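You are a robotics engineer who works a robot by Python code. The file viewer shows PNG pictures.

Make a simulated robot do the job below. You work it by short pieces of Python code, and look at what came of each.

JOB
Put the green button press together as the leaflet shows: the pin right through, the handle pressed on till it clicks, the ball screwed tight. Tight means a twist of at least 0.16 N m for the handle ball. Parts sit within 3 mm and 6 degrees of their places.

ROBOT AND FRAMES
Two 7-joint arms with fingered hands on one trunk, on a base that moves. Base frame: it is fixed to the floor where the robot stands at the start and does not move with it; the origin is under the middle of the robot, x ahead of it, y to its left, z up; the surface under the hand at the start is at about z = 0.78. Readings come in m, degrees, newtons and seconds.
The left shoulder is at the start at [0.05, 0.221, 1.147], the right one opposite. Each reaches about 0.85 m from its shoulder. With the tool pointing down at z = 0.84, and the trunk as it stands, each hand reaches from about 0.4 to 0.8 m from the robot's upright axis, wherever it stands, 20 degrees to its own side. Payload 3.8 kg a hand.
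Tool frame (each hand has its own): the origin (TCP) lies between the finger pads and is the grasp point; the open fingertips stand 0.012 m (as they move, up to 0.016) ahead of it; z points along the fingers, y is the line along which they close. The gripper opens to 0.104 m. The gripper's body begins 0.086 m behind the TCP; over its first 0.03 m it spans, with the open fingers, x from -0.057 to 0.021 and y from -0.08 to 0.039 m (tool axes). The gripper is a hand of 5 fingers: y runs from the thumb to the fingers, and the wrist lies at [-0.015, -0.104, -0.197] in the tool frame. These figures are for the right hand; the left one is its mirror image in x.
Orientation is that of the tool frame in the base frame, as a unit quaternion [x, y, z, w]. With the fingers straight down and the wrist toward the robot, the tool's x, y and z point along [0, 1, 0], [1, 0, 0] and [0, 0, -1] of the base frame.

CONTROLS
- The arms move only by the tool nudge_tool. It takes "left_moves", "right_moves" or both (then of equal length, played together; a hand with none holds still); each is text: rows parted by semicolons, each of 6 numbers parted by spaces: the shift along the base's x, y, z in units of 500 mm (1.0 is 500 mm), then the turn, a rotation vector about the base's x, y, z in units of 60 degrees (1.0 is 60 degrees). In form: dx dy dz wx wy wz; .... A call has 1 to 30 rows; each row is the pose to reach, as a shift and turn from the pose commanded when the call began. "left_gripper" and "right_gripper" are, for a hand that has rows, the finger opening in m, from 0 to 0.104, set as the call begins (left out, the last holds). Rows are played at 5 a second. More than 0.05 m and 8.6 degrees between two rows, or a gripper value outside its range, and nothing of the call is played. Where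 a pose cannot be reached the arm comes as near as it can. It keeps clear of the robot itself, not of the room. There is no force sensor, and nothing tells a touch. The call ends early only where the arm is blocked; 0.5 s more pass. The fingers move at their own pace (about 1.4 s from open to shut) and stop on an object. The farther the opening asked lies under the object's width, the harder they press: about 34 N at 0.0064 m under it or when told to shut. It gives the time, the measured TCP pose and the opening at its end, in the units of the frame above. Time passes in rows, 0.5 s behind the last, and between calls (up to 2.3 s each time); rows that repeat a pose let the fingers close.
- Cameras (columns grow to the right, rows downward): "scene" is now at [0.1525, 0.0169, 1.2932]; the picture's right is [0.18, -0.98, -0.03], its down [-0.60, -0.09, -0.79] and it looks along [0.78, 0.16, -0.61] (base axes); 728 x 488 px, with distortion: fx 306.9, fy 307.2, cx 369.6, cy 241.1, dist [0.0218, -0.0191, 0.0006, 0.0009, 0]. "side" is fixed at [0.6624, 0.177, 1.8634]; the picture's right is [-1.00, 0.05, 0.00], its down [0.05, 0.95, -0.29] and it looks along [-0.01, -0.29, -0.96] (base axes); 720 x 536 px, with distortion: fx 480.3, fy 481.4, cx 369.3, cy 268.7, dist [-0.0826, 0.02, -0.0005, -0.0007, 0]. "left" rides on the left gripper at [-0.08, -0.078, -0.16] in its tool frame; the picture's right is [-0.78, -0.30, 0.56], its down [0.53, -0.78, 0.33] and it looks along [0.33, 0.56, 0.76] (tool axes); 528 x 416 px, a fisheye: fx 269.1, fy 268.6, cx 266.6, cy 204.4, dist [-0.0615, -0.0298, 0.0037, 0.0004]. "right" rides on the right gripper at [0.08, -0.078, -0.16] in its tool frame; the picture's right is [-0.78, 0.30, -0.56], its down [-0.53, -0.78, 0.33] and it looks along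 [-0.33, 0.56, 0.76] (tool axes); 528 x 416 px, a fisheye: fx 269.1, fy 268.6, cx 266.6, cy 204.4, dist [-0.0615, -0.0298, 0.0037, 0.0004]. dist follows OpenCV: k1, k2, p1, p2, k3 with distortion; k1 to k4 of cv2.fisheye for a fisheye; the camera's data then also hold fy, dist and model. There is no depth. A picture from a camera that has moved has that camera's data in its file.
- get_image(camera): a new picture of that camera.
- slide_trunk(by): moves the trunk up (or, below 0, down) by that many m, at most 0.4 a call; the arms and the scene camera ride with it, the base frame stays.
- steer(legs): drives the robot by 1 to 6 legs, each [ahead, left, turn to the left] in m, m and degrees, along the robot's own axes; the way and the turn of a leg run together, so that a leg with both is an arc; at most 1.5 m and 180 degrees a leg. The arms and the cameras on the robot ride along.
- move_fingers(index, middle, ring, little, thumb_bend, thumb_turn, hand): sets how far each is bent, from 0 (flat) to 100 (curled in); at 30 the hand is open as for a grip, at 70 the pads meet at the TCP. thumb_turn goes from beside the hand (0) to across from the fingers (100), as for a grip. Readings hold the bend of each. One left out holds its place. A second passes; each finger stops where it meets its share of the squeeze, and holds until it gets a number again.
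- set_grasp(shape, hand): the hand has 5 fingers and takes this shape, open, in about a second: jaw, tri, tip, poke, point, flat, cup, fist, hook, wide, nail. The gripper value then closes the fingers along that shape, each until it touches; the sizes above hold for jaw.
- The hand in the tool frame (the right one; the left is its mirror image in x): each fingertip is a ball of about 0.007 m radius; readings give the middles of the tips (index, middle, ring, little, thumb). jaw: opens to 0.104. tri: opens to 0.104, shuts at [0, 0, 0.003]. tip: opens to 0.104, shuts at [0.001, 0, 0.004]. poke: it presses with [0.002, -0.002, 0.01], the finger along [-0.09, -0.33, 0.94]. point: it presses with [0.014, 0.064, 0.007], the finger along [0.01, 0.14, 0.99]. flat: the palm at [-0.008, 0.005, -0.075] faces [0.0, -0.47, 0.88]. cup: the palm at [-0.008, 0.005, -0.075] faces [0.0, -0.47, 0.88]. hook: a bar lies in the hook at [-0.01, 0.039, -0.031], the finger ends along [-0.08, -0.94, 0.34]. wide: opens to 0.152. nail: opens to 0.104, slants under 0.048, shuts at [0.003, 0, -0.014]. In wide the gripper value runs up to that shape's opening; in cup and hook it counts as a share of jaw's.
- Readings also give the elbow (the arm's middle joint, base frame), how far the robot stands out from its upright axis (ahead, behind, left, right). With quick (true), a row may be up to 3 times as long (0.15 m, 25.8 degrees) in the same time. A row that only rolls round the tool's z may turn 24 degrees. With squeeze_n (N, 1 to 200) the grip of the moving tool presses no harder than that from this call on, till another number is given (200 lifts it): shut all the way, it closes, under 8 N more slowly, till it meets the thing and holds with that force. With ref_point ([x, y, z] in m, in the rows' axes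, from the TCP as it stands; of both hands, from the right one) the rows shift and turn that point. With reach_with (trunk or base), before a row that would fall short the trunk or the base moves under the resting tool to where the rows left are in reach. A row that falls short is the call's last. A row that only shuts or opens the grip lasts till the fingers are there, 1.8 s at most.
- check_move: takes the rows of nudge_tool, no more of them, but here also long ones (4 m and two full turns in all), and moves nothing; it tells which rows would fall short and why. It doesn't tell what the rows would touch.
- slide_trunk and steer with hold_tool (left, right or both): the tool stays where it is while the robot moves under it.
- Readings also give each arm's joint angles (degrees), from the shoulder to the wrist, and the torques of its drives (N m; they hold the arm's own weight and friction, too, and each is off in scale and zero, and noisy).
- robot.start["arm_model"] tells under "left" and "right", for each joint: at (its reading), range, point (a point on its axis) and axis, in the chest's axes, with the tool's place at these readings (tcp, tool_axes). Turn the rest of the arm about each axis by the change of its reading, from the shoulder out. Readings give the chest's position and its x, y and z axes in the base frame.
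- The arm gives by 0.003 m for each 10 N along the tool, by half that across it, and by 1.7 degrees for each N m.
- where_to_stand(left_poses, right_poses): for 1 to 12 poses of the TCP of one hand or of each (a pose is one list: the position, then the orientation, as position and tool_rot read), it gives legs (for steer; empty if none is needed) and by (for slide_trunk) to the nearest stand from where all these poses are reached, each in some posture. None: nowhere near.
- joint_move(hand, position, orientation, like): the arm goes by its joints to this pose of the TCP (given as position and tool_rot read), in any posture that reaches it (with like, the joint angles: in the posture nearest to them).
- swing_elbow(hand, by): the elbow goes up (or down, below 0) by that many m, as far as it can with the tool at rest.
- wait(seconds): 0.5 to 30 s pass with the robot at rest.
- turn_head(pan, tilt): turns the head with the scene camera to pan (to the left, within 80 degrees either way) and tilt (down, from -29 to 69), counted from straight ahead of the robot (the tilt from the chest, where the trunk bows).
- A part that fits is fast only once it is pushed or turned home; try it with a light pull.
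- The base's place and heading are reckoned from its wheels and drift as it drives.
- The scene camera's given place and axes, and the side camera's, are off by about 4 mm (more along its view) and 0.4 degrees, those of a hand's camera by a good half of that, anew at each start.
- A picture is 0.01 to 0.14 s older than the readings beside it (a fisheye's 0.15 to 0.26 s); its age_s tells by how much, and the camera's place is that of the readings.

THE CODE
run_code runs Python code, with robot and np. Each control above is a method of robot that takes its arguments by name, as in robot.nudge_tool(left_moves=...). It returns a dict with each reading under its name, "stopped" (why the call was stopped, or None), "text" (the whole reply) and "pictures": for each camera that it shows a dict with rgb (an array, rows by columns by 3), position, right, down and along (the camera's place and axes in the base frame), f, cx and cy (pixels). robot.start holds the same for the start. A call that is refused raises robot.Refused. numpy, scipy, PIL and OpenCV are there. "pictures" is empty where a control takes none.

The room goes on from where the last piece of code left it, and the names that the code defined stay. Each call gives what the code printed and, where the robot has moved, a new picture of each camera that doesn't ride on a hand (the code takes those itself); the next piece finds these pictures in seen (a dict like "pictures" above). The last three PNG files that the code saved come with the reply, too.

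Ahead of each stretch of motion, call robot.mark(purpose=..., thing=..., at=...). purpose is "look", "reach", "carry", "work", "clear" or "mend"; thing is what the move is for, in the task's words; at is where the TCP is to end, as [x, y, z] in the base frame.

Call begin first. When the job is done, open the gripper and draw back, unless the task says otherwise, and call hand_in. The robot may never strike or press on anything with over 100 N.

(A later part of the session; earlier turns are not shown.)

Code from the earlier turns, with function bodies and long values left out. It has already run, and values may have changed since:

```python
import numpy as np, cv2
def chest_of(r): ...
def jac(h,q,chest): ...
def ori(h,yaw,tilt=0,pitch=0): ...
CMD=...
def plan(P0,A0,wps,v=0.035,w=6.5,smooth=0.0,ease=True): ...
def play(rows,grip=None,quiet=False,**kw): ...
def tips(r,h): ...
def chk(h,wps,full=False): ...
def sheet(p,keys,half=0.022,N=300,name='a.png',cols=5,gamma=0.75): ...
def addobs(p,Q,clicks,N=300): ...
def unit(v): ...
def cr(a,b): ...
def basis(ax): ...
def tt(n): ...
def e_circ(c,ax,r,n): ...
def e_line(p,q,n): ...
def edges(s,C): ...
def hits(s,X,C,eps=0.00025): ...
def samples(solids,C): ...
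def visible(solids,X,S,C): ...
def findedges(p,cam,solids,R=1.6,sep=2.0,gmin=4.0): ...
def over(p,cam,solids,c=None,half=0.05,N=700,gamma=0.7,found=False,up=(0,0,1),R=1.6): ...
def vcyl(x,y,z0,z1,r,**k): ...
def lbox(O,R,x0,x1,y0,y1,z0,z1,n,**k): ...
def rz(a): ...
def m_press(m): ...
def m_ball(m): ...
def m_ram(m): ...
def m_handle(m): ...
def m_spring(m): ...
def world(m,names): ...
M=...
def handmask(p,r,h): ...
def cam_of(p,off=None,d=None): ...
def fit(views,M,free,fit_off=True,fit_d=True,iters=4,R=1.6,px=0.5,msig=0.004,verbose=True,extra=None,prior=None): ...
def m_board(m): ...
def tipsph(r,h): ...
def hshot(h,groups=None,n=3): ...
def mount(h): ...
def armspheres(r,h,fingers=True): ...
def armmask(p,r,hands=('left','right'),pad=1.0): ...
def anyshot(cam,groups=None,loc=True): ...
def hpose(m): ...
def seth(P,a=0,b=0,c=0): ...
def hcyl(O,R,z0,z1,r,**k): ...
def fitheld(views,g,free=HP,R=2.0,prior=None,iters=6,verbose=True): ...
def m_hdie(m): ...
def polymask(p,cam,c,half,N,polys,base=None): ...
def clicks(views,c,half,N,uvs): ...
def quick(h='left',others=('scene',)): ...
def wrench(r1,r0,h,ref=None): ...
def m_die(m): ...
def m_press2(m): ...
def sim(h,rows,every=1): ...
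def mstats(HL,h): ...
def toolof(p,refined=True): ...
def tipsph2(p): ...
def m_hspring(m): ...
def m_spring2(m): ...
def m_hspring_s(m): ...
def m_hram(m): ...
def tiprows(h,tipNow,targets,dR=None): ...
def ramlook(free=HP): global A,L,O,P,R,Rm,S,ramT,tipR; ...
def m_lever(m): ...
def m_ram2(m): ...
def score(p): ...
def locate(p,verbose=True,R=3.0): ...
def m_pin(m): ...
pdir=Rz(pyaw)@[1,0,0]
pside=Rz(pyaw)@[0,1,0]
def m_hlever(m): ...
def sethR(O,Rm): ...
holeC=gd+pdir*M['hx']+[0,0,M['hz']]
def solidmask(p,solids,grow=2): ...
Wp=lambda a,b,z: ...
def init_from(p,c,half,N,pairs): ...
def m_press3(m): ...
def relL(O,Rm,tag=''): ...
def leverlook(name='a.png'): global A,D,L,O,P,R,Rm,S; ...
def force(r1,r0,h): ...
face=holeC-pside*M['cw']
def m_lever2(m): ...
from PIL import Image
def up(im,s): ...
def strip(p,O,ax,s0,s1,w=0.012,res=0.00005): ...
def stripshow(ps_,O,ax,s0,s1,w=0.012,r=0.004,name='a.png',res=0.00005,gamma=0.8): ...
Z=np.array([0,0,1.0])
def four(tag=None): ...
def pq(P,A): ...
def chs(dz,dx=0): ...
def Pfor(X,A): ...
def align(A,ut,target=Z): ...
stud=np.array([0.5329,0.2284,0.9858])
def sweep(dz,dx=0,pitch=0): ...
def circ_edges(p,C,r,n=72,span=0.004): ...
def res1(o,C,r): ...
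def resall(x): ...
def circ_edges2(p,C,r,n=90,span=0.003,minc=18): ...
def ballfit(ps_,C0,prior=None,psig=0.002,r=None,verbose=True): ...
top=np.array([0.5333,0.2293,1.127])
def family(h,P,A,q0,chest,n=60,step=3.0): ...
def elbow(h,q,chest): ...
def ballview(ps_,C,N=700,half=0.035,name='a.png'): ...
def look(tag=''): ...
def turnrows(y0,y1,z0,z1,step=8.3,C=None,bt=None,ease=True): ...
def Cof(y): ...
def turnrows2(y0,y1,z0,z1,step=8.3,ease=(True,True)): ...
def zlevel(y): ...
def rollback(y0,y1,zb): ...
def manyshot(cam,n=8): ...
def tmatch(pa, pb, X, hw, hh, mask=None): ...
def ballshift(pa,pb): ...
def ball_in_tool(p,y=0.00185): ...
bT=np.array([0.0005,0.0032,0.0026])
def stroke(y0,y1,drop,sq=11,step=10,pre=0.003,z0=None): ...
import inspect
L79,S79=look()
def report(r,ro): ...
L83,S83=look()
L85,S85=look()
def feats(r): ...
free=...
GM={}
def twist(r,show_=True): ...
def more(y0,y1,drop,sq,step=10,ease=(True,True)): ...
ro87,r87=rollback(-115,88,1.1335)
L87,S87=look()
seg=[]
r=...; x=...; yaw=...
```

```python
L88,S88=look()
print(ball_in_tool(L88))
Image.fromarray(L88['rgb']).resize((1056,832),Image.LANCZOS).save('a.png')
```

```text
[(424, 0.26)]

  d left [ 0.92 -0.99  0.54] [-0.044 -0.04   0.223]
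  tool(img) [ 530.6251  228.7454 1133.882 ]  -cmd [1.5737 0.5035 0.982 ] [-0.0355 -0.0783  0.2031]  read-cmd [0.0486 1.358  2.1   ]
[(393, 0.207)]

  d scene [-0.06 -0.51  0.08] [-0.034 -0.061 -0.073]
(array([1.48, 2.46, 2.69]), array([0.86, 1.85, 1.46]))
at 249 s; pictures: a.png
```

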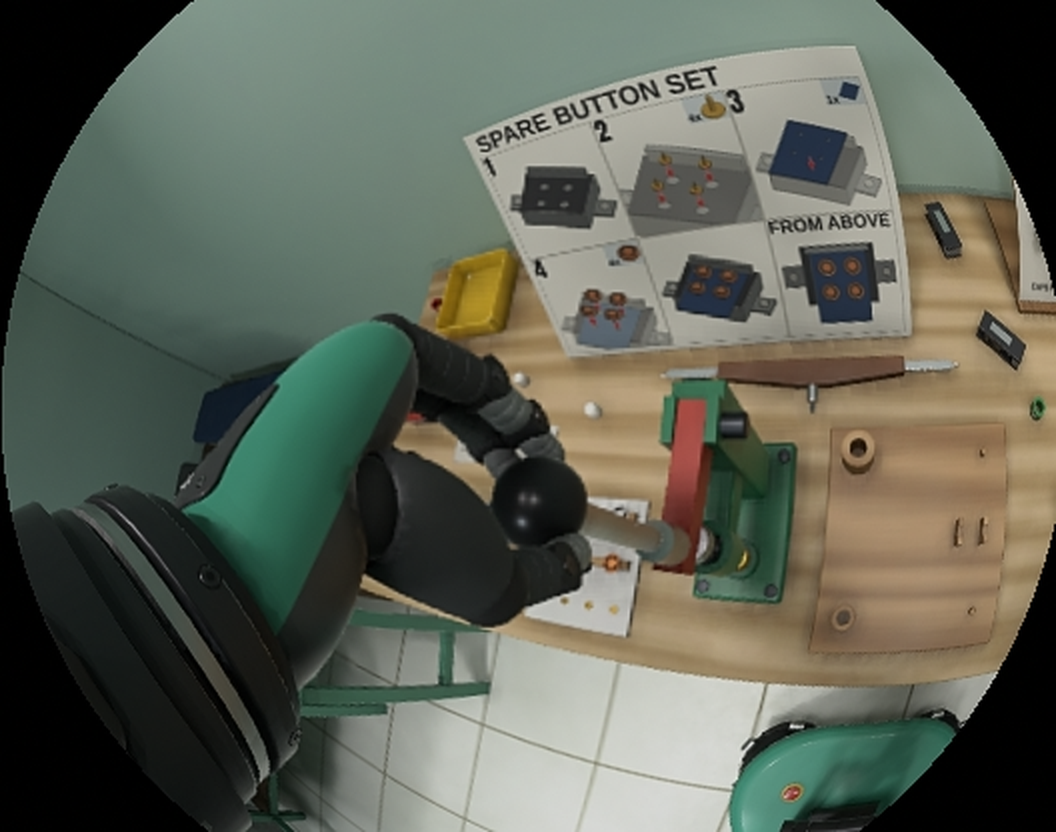

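```python
yaw=30; seg=[]
for k in range(2):
    r=more(yaw,yaw-14,0.0,18,step=7); yaw-=14; print(yaw,r['time_s'],r['left_position'],r['left_joint torques'],r['left_fingertips'][:2],r['left_fingertips'][4]); x=twist(r); seg.append(r)
    if x[3]>0.24: break
r89=r; seg89=seg
```

```text
16 250.0 [0.5293, 0.2287, 1.1337] [13.25, -2.19, 6.62, -1.01, -0.46, 0.68, -0.06] [[-0.0086, 0.0177, 0.0035], [0.0093, 0.0175, 0.0031]] [-0.0027, -0.0198, 0.0035]
  dtau567 [ 0.16  0.44 -0.16] F [-0.8  1.4  2. ] Mz 0.254 w 0.0254 tips x [np.float64(-0.0086), np.float64(0.0093), np.float64(-0.0027)]
at 250 s; pictures: scene, side
```

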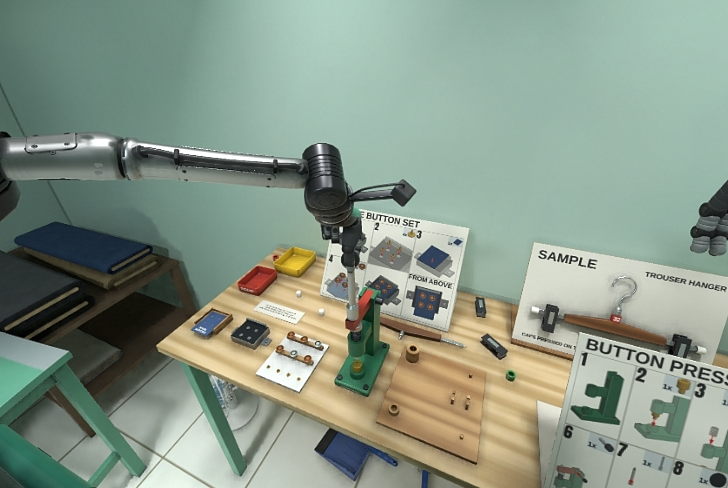

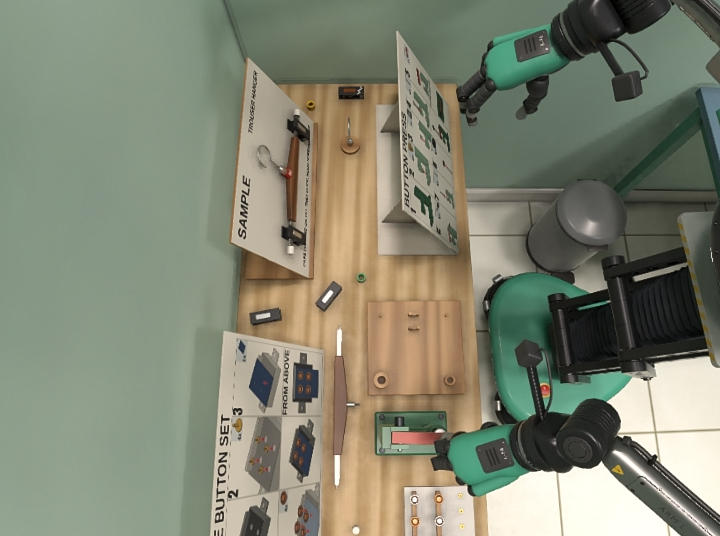

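```python
r=more(yaw,yaw-10,0.0,18,step=6); yaw-=10; print(yaw,r['time_s'],r['left_position'],r['left_joint torques'],r['left_fingertips'][:2],r['left_fingertips'][4]); x=twist(r); r90=r
L90,S90=look()
print(ball_in_tool(L90))
Image.fromarray(L90['rgb']).resize((1056,832),Image.LANCZOS).save('a.png')
print(stud,top,holeC,face,pside,pdir); print(M)
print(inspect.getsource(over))
```

```text
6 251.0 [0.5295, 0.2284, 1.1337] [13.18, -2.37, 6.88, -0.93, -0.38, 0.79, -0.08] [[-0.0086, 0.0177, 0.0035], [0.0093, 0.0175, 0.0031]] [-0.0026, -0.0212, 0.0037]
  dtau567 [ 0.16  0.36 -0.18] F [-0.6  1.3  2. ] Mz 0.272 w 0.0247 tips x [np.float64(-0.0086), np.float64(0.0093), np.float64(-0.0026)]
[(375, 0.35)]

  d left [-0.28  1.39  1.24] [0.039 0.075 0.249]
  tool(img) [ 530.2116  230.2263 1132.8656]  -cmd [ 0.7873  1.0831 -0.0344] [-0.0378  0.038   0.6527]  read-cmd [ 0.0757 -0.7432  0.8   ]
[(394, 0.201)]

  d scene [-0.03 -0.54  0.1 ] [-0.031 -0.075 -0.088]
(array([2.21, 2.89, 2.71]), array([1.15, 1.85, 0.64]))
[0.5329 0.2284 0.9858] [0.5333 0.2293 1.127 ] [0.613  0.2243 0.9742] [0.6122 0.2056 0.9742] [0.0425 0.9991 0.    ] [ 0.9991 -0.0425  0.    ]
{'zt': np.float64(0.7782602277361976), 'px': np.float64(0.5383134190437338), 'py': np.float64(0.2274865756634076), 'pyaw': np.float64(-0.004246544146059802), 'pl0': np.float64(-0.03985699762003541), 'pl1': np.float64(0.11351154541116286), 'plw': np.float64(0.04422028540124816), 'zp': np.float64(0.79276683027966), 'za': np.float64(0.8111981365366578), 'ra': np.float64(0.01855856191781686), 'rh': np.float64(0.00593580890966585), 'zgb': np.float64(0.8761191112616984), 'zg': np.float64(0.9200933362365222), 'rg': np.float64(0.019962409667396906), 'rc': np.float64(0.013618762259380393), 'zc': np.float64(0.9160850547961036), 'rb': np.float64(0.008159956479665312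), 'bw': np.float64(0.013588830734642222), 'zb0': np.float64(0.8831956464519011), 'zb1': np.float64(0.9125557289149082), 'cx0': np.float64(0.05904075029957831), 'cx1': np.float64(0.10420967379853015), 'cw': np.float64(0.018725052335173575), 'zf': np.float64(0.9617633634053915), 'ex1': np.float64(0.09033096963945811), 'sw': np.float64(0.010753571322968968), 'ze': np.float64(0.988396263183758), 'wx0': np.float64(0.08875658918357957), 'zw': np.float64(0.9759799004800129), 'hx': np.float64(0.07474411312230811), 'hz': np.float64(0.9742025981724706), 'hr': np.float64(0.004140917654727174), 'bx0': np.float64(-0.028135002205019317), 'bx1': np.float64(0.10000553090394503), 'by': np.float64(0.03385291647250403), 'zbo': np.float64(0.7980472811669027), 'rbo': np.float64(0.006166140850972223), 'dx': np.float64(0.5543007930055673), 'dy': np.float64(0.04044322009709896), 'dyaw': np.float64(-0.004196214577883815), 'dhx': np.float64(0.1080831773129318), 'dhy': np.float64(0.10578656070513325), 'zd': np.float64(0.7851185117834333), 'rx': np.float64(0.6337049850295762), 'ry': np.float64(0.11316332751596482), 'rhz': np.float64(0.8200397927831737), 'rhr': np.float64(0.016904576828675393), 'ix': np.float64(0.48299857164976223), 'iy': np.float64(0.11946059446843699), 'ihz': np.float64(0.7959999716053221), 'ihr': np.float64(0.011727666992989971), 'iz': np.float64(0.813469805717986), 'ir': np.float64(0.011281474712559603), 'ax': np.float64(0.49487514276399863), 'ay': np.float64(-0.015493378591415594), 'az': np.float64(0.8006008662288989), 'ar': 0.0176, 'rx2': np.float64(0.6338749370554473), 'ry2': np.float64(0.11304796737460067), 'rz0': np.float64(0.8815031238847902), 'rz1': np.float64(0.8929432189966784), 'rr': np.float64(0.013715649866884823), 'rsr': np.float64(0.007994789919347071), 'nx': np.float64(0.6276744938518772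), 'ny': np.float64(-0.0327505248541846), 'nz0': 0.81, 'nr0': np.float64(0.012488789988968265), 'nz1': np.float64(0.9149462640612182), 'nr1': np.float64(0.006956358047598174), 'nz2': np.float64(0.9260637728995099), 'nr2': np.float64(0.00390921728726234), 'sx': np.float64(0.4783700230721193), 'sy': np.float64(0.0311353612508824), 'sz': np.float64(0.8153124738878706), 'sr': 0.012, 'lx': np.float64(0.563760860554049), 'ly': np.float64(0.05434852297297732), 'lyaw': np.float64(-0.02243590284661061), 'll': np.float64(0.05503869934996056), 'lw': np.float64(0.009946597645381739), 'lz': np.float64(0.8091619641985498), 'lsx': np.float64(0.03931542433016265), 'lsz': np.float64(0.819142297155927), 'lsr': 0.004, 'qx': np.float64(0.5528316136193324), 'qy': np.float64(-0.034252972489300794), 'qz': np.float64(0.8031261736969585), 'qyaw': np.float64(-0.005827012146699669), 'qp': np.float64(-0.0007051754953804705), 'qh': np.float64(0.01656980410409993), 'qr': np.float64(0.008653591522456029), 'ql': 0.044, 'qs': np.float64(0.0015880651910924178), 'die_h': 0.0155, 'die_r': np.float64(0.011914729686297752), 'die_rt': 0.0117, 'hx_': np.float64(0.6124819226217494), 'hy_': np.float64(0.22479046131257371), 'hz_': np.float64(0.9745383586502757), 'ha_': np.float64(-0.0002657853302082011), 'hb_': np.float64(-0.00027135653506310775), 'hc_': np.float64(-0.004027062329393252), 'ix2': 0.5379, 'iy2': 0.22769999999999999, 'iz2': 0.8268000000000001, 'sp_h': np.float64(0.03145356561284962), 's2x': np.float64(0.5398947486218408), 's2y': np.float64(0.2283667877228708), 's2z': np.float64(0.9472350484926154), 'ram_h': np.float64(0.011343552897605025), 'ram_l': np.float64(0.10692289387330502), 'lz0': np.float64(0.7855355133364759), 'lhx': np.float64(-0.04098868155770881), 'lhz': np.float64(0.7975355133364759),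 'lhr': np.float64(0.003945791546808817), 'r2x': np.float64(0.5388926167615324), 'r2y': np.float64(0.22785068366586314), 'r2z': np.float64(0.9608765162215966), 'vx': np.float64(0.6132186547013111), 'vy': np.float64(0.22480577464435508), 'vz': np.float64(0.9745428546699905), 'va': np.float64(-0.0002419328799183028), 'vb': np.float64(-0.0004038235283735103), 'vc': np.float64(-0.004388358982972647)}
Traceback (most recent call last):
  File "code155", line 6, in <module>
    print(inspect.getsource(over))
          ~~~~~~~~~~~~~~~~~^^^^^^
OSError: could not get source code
at 251 s; pictures: scene, side, a.png
```

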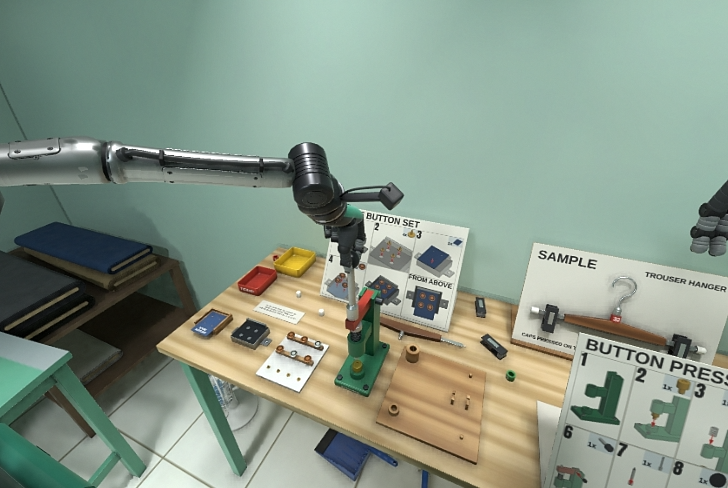

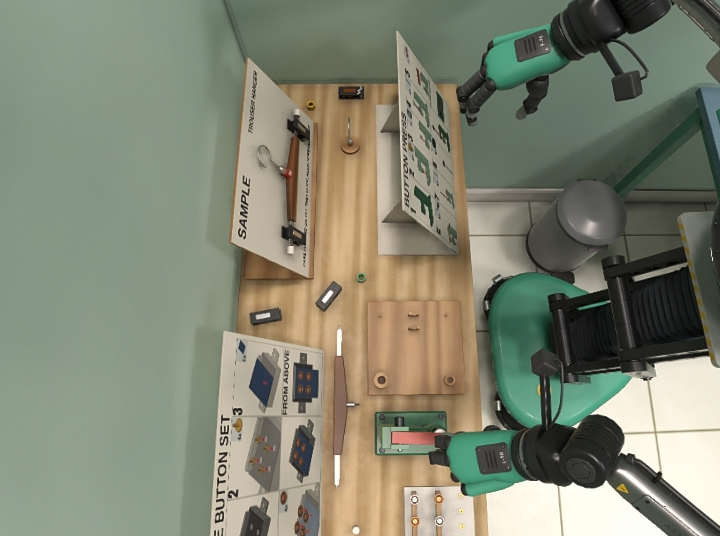

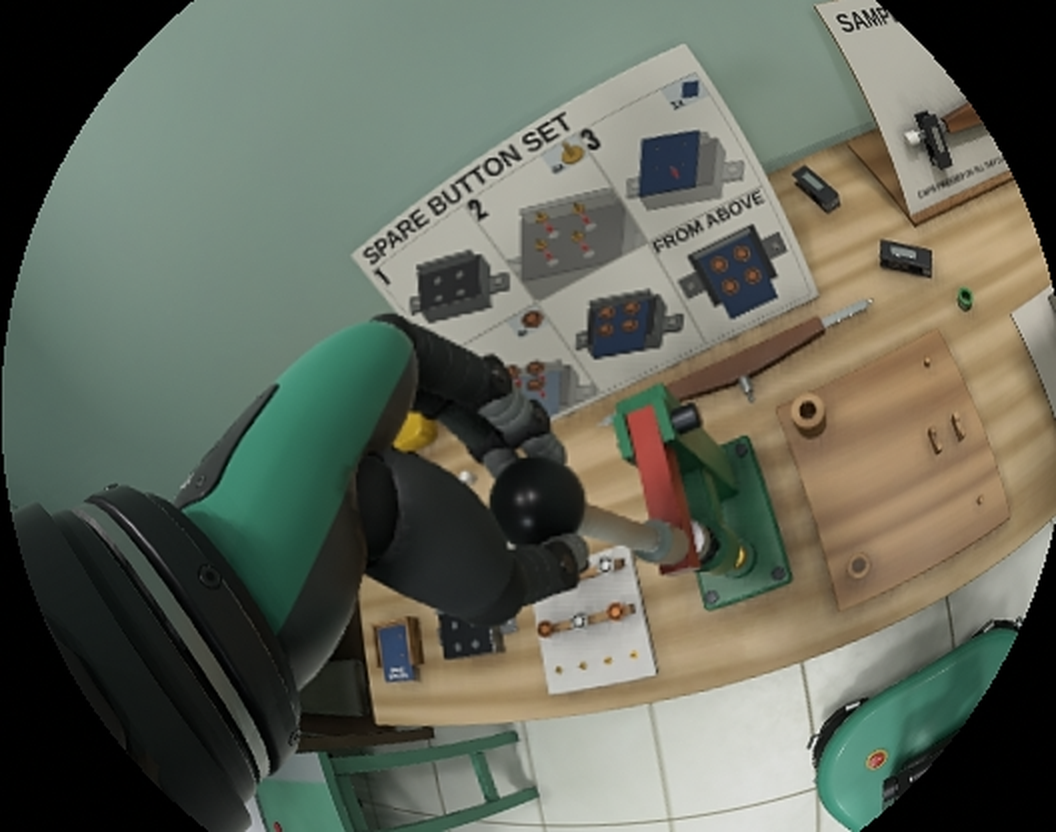

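```python
R90,L90b,S90b,D90=four()
N0=np.array([0.5329,0.2277,0.9858])
stripshow([L90,S90,R90,S87,L87],N0,Z,-0.06,0.17,w=0.025,r=0.0065,res=0.00016,name='b.png',gamma=0.7)
Pt_,At_=toolof(L90)
print(ballfit([L90],Pt_+At_@bT,verbose=False,psig=0.003))
for L_,S_ in ((L87,S87),(L85,S85),(L83,S83),(L79,S79)):
    print(ballfit([L_,S_],np.array([0.533,0.230,1.132]),verbose=False,psig=0.005))
```

```text
[(465, 0.219)]

  d right [-0.11 -0.63  0.67] [-0.034 -0.03  -0.055]
  tool(img) [ 460.9198 -220.6241 1279.649 ]  -cmd [ 0.9198 -0.6241 -0.351 ] [-0.0601 -0.3588 -0.0965]  read-cmd [ 0.1 -0.5  1.4]
[(383, 0.424)]

  d left [-0.03  0.91  1.07] [0.074 0.094 0.205]
[(406, 0.202)]

  d scene [ 0.08 -0.38  0.15] [-0.036 -0.061 -0.073]
[0.5328 0.2328 1.1301]
[0.5304 0.2294 1.1328]
[0.5317 0.2302 1.1333]
[0.5314 0.2285 1.1339]
[0.5308 0.2271 1.1354]
at 251 s; pictures: b.png
```

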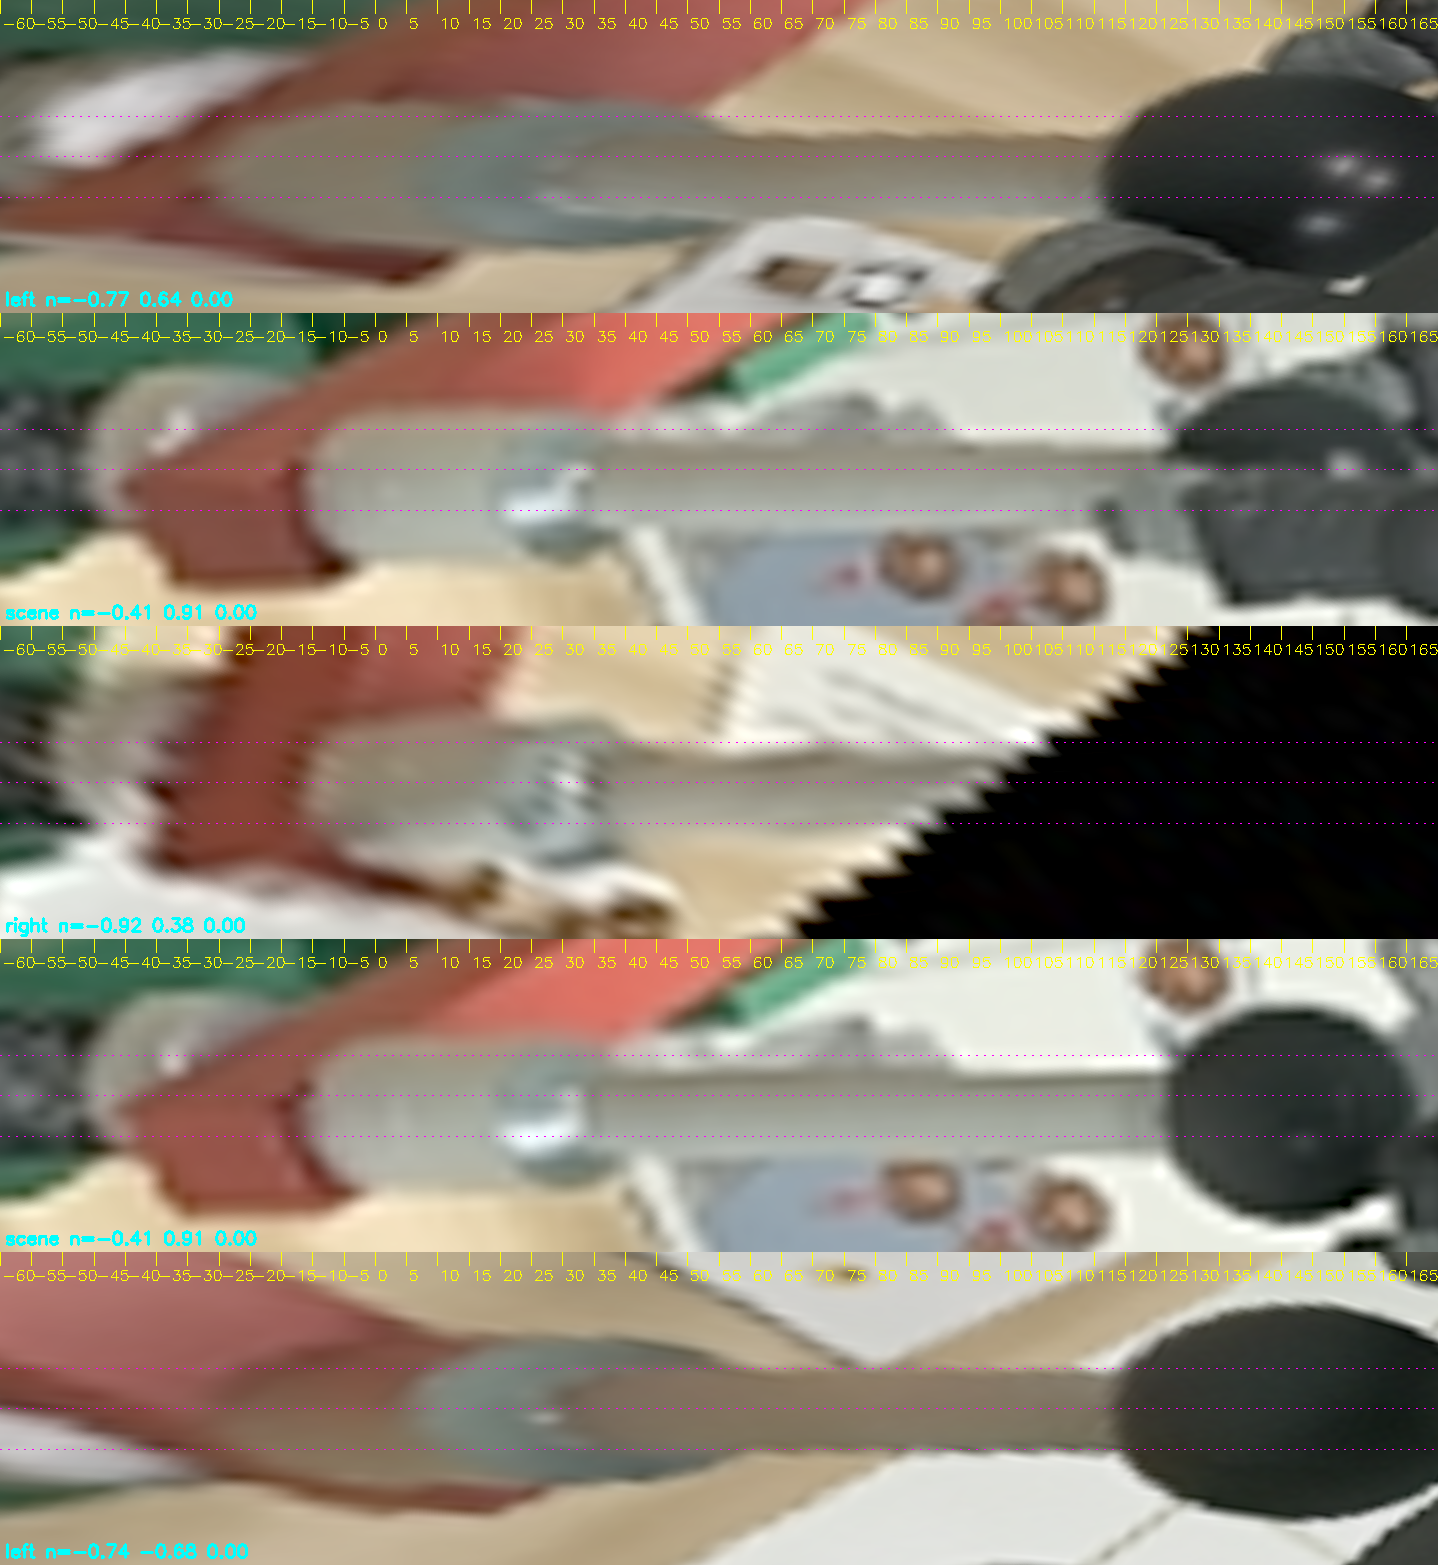

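```python
P0,A0=CMD['left']; Cb=P0+A0@bT
rows=[]
for f in (0.35,0.7,1.0):
    A=ori('left',yaw+2.5*min(1,f*1.5),0); rows.append((Cb+np.array([-0.0007*f,-0.0045*f,0.0015*min(1,f*1.5)])-A@bT,A))
robot.mark(purpose='work',thing='handle',at=list(map(float,rows[-1][0])))
r91=play({'left':rows},{'left':0.0},squeeze_n=8); twist(r91)
L91,S91=look()
stripshow([L90,L91,S90,S91],N0,Z,-0.06,0.17,w=0.025,r=0.0065,res=0.00016,name='b.png',gamma=0.7)
```

```text
t 251.9 stopped None left P [0.5295 0.2251 1.1336] w 0.026 bend [62.0, 61.0, 100.0, 100.0, 58.0, 100.0]
  q [123.2, 53.9, -123.8, 108.7, 70.5, -60.7, 69.2] tau [14.56, -2.77, 7.65, -0.65, -0.3, 0.93, 0.01] chest [-0.0245, -0.0002, 1.3062]
  dev mm [ 0.7364  0.5925 -0.8   ] deg [0.0508 0.4101 0.2601]
  tips [[-0.0086, 0.0177, 0.0035], [0.0082, 0.0186, 0.0024], [0.0245, -0.0042, -0.0651], [0.0368, -0.0053, -0.07], [0.0018, -0.0219, 0.0032]]
  dtau567 [ 0.26  0.55 -0.09] F [-0.8  2.3  2. ] Mz 0.203 w 0.026 tips x [np.float64(-0.0086), np.float64(0.0082), np.float64(0.0018)]
[(394, 0.303)]

  d left [0.47 0.57 0.48] [ 0.025 -0.063  0.006]
  tool(img) [ 530.486   225.5084 1132.6911]  -cmd [ 1.7224  1.0009 -1.7089] [0.0048 0.2722 0.2398]  read-cmd [ 0.7364  0.5925 -0.8   ]
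[(392, 0.201)]

  d scene [ 0.02 -0.5   0.19] [-0.033 -0.079 -0.079]
at 252 s; pictures: scene, side, b.png
```

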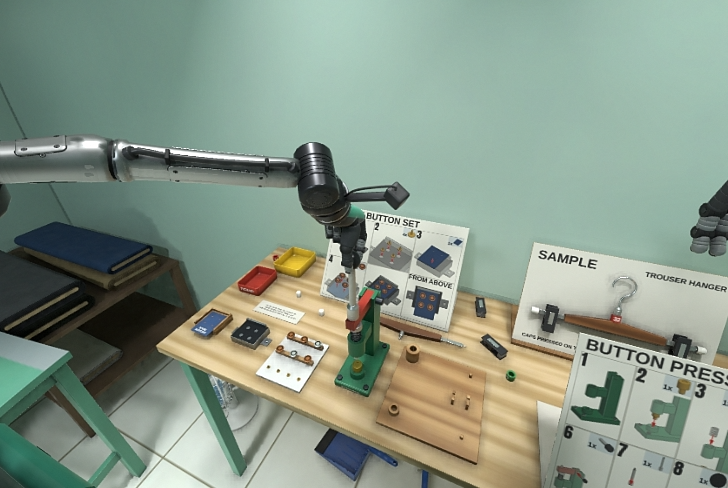

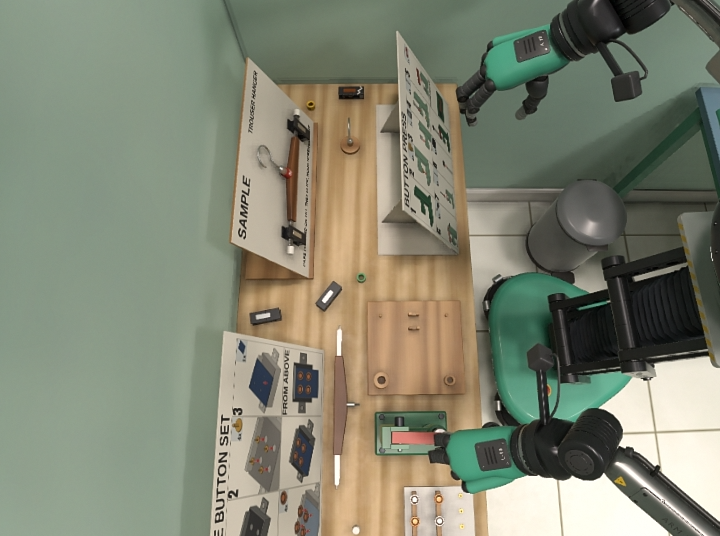

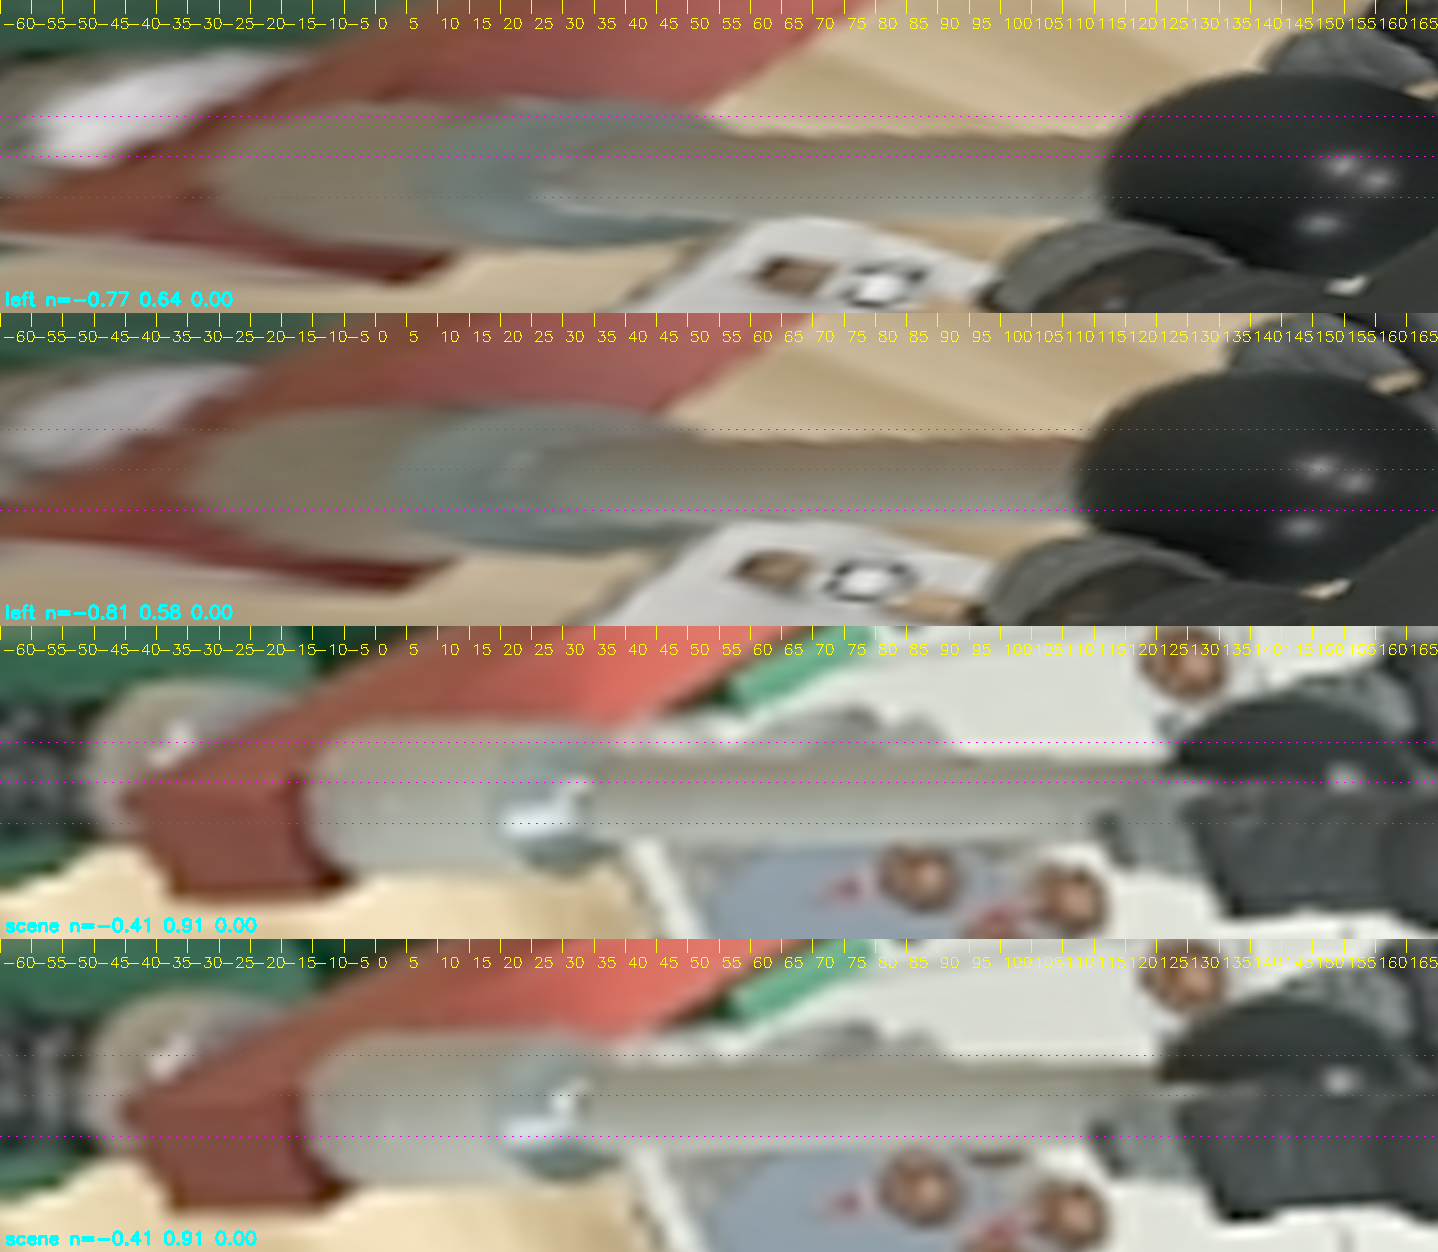

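```python
yaw=8.5
P0,A0=CMD['left']; Cb=P0+A0@bT
Cn=np.array([0.5318,0.2308,1.1332])
robot.mark(purpose='work',thing='ball',at=list(map(float,Cn-A0@bT)))
rows=[(P0,A0),((Cb+Cn)/2-A0@bT,A0),(Cn-A0@bT,A0)]
ro92=play({'left':rows},{'left':0.043}); twist(ro92)
for k in ('r90','r91'): report(globals()[k],ro92)
L92,S92=look()
stripshow([L91,L92,S91,S92],N0,Z,-0.06,0.17,w=0.025,r=0.0065,res=0.00016,name='b.png',gamma=0.7)
Pt_,At_=toolof(L92); Cw=ballfit([L92],Pt_+At_@bT,verbose=False,psig=0.003); print(Cw, At_.T@(Cw-Pt_))
```

```text
t 253.7 stopped None left P [0.5278 0.231  1.1344] w 0.0426 bend [54.0, 54.0, 95.0, 96.0, 54.0, 100.0]
  q [123.5, 55.1, -123.9, 109.2, 70.5, -60.5, 68.1] tau [15.25, -2.09, 7.59, -1.61, -0.5, 0.34, 0.09] chest [-0.0246, -0.0004, 1.3062]
  dev mm [-0.9091  1.1675 -1.4   ] deg [ 0.1495  0.1736 -0.1499]
  tips [[-0.0088, 0.028, 0.0042], [0.0081, 0.028, 0.0049], [0.0245, -0.0063, -0.057], [0.0357, -0.0081, -0.0619], [0.0002, -0.0289, 0.0029]]
  dtau567 [ 0.06 -0.06 -0.01] F [-0.6 -0.1  2. ] Mz 0.003 w 0.0426 tips x [np.float64(-0.0088), np.float64(0.0081), np.float64(0.0002)]
dtau [-2.07 -0.28 -0.71  0.68  0.12  0.45 -0.17] F [-2.2  1.5  4.3] Mz on hand 0.273 +- 0.038 res [-0.6  1.2  0.8  0.2  0.   0.2 -0. ]
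dtau [-0.69 -0.68  0.06  0.96  0.2   0.59 -0.08] F [-0.9  2.3  1.7] Mz on hand 0.199 +- 0.037 res [ 0.   0.7 -0.1  0.4 -0.1  0.2  0. ]
[(378, 0.29)]

  d left [ 2.61 -0.73  0.97] [-0.012 -0.078  0.026]
  tool(img) [ 528.6696  228.5142 1133.6743]  -cmd [-0.0394 -1.3183 -2.1257] [ 0.0221  0.1883 -0.2587]  read-cmd [-0.9091  1.1675 -1.4   ]
[(395, 0.198)]

  d scene [ 0.04 -0.49  0.13] [-0.031 -0.082 -0.087]
[0.5317 0.2301 1.1315] [0.0012 0.0033 0.0021]
at 254 s; pictures: scene, side, b.png
```

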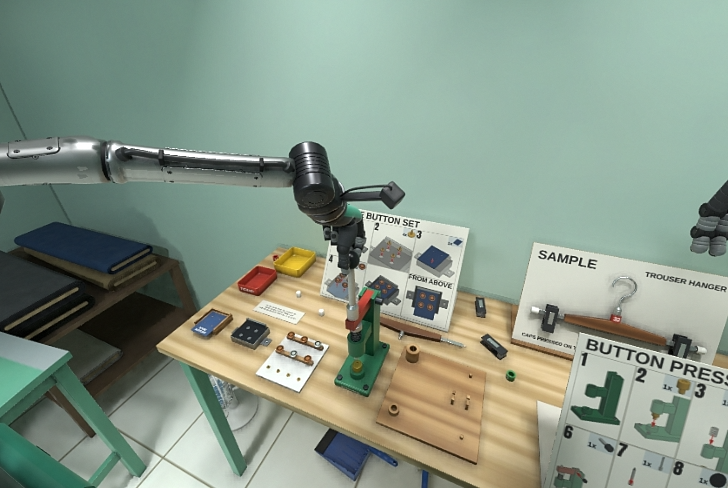

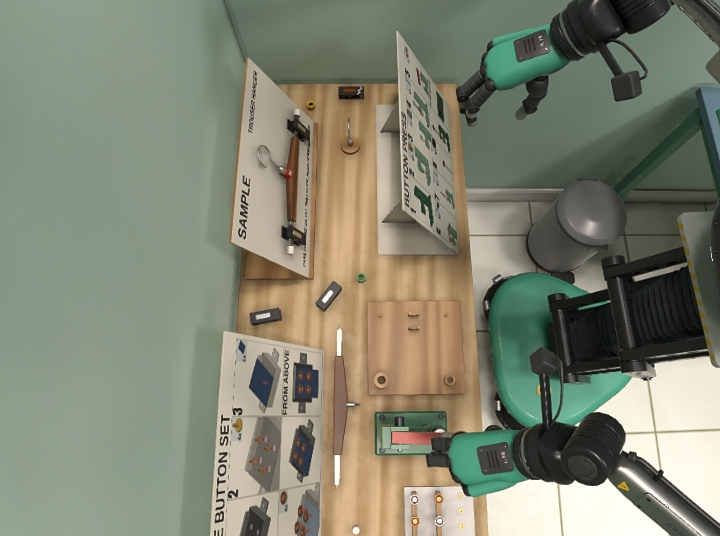

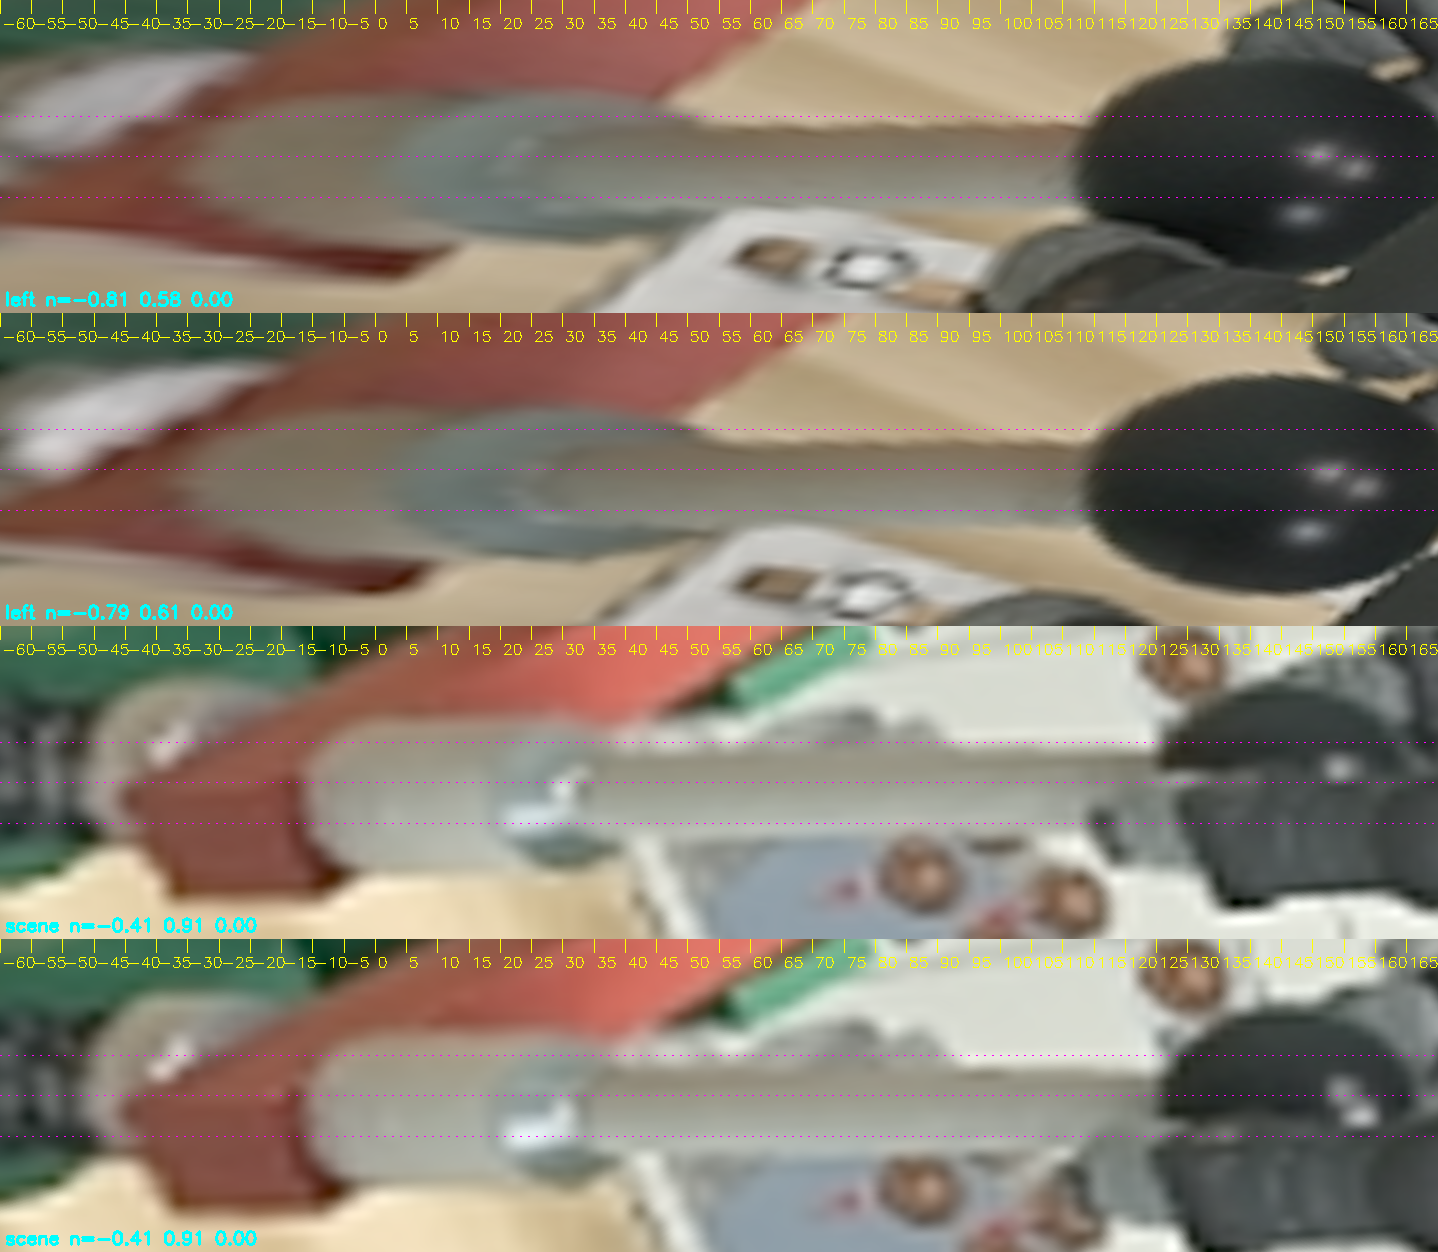

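```python
P0,A0=CMD['left']; Cb=P0+A0@bT
rows=[(P0,A0)]*3
for f in (0.2,0.5,0.8,1.0):
    A=ori('left',yaw-20*f,0); rows.append((Cb+np.array([0.0,0.0018*f,-0.001*f])-A@bT,A))
robot.mark(purpose='work',thing='ball',at=list(map(float,rows[-1][0])))
r93=play({'left':rows},{'left':0.0},squeeze_n=22); yaw-=20; twist(r93)
L93,S93=look()
stripshow([L92,L93,S92,S93],N0,Z,-0.06,0.17,w=0.025,r=0.0065,res=0.00016,name='b.png',gamma=0.7)
Pt_,At_=toolof(L93); Cw=ballfit([L93],Pt_+At_@bT,verbose=False,psig=0.003); print(Cw, At_.T@(Cw-Pt_))
```

```text
t 256.1 stopped None left P [0.5286 0.2335 1.1338] w 0.0234 bend [60.0, 63.0, 100.0, 100.0, 60.0, 99.0]
  q [121.4, 60.5, -121.9, 107.4, 78.8, -50.7, 40.8] tau [16.43, -2.36, 10.06, -1.75, -0.45, 1.17, -0.01] chest [-0.0243, -0.0004, 1.305]
  dev mm [ 0.0354  0.752  -1.    ] deg [ 0.0725 -0.0888  0.3772]
  tips [[-0.0082, 0.0202, 0.0043], [0.0097, 0.0163, 0.0029], [0.0245, -0.0063, -0.0647], [0.0364, -0.0062, -0.0715], [-0.005, -0.0196, 0.0025]]
  dtau567 [-0.11  0.4  -0.11] F [-2.6  1.2  2. ] Mz 0.188 w 0.0234 tips x [np.float64(-0.0082), np.float64(0.0097), np.float64(-0.005)]
[(359, 0.298)]

  d left [-0.49  1.24  0.38] [ 0.022 -0.062 -0.07 ]
  tool(img) [ 528.9267  233.4608 1133.0926]  -cmd [ 0.3621  0.7128 -1.7074] [ 0.057  -0.1473  0.4007]  read-cmd [ 0.0354  0.752  -1.    ]
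[(396, 0.204)]

  d scene [ 0.12 -0.56  0.05] [-0.03  -0.082 -0.108]
[0.533  0.2309 1.13  ] [-0.0017  0.0045  0.0031]
at 256 s; pictures: scene, side, b.png
```

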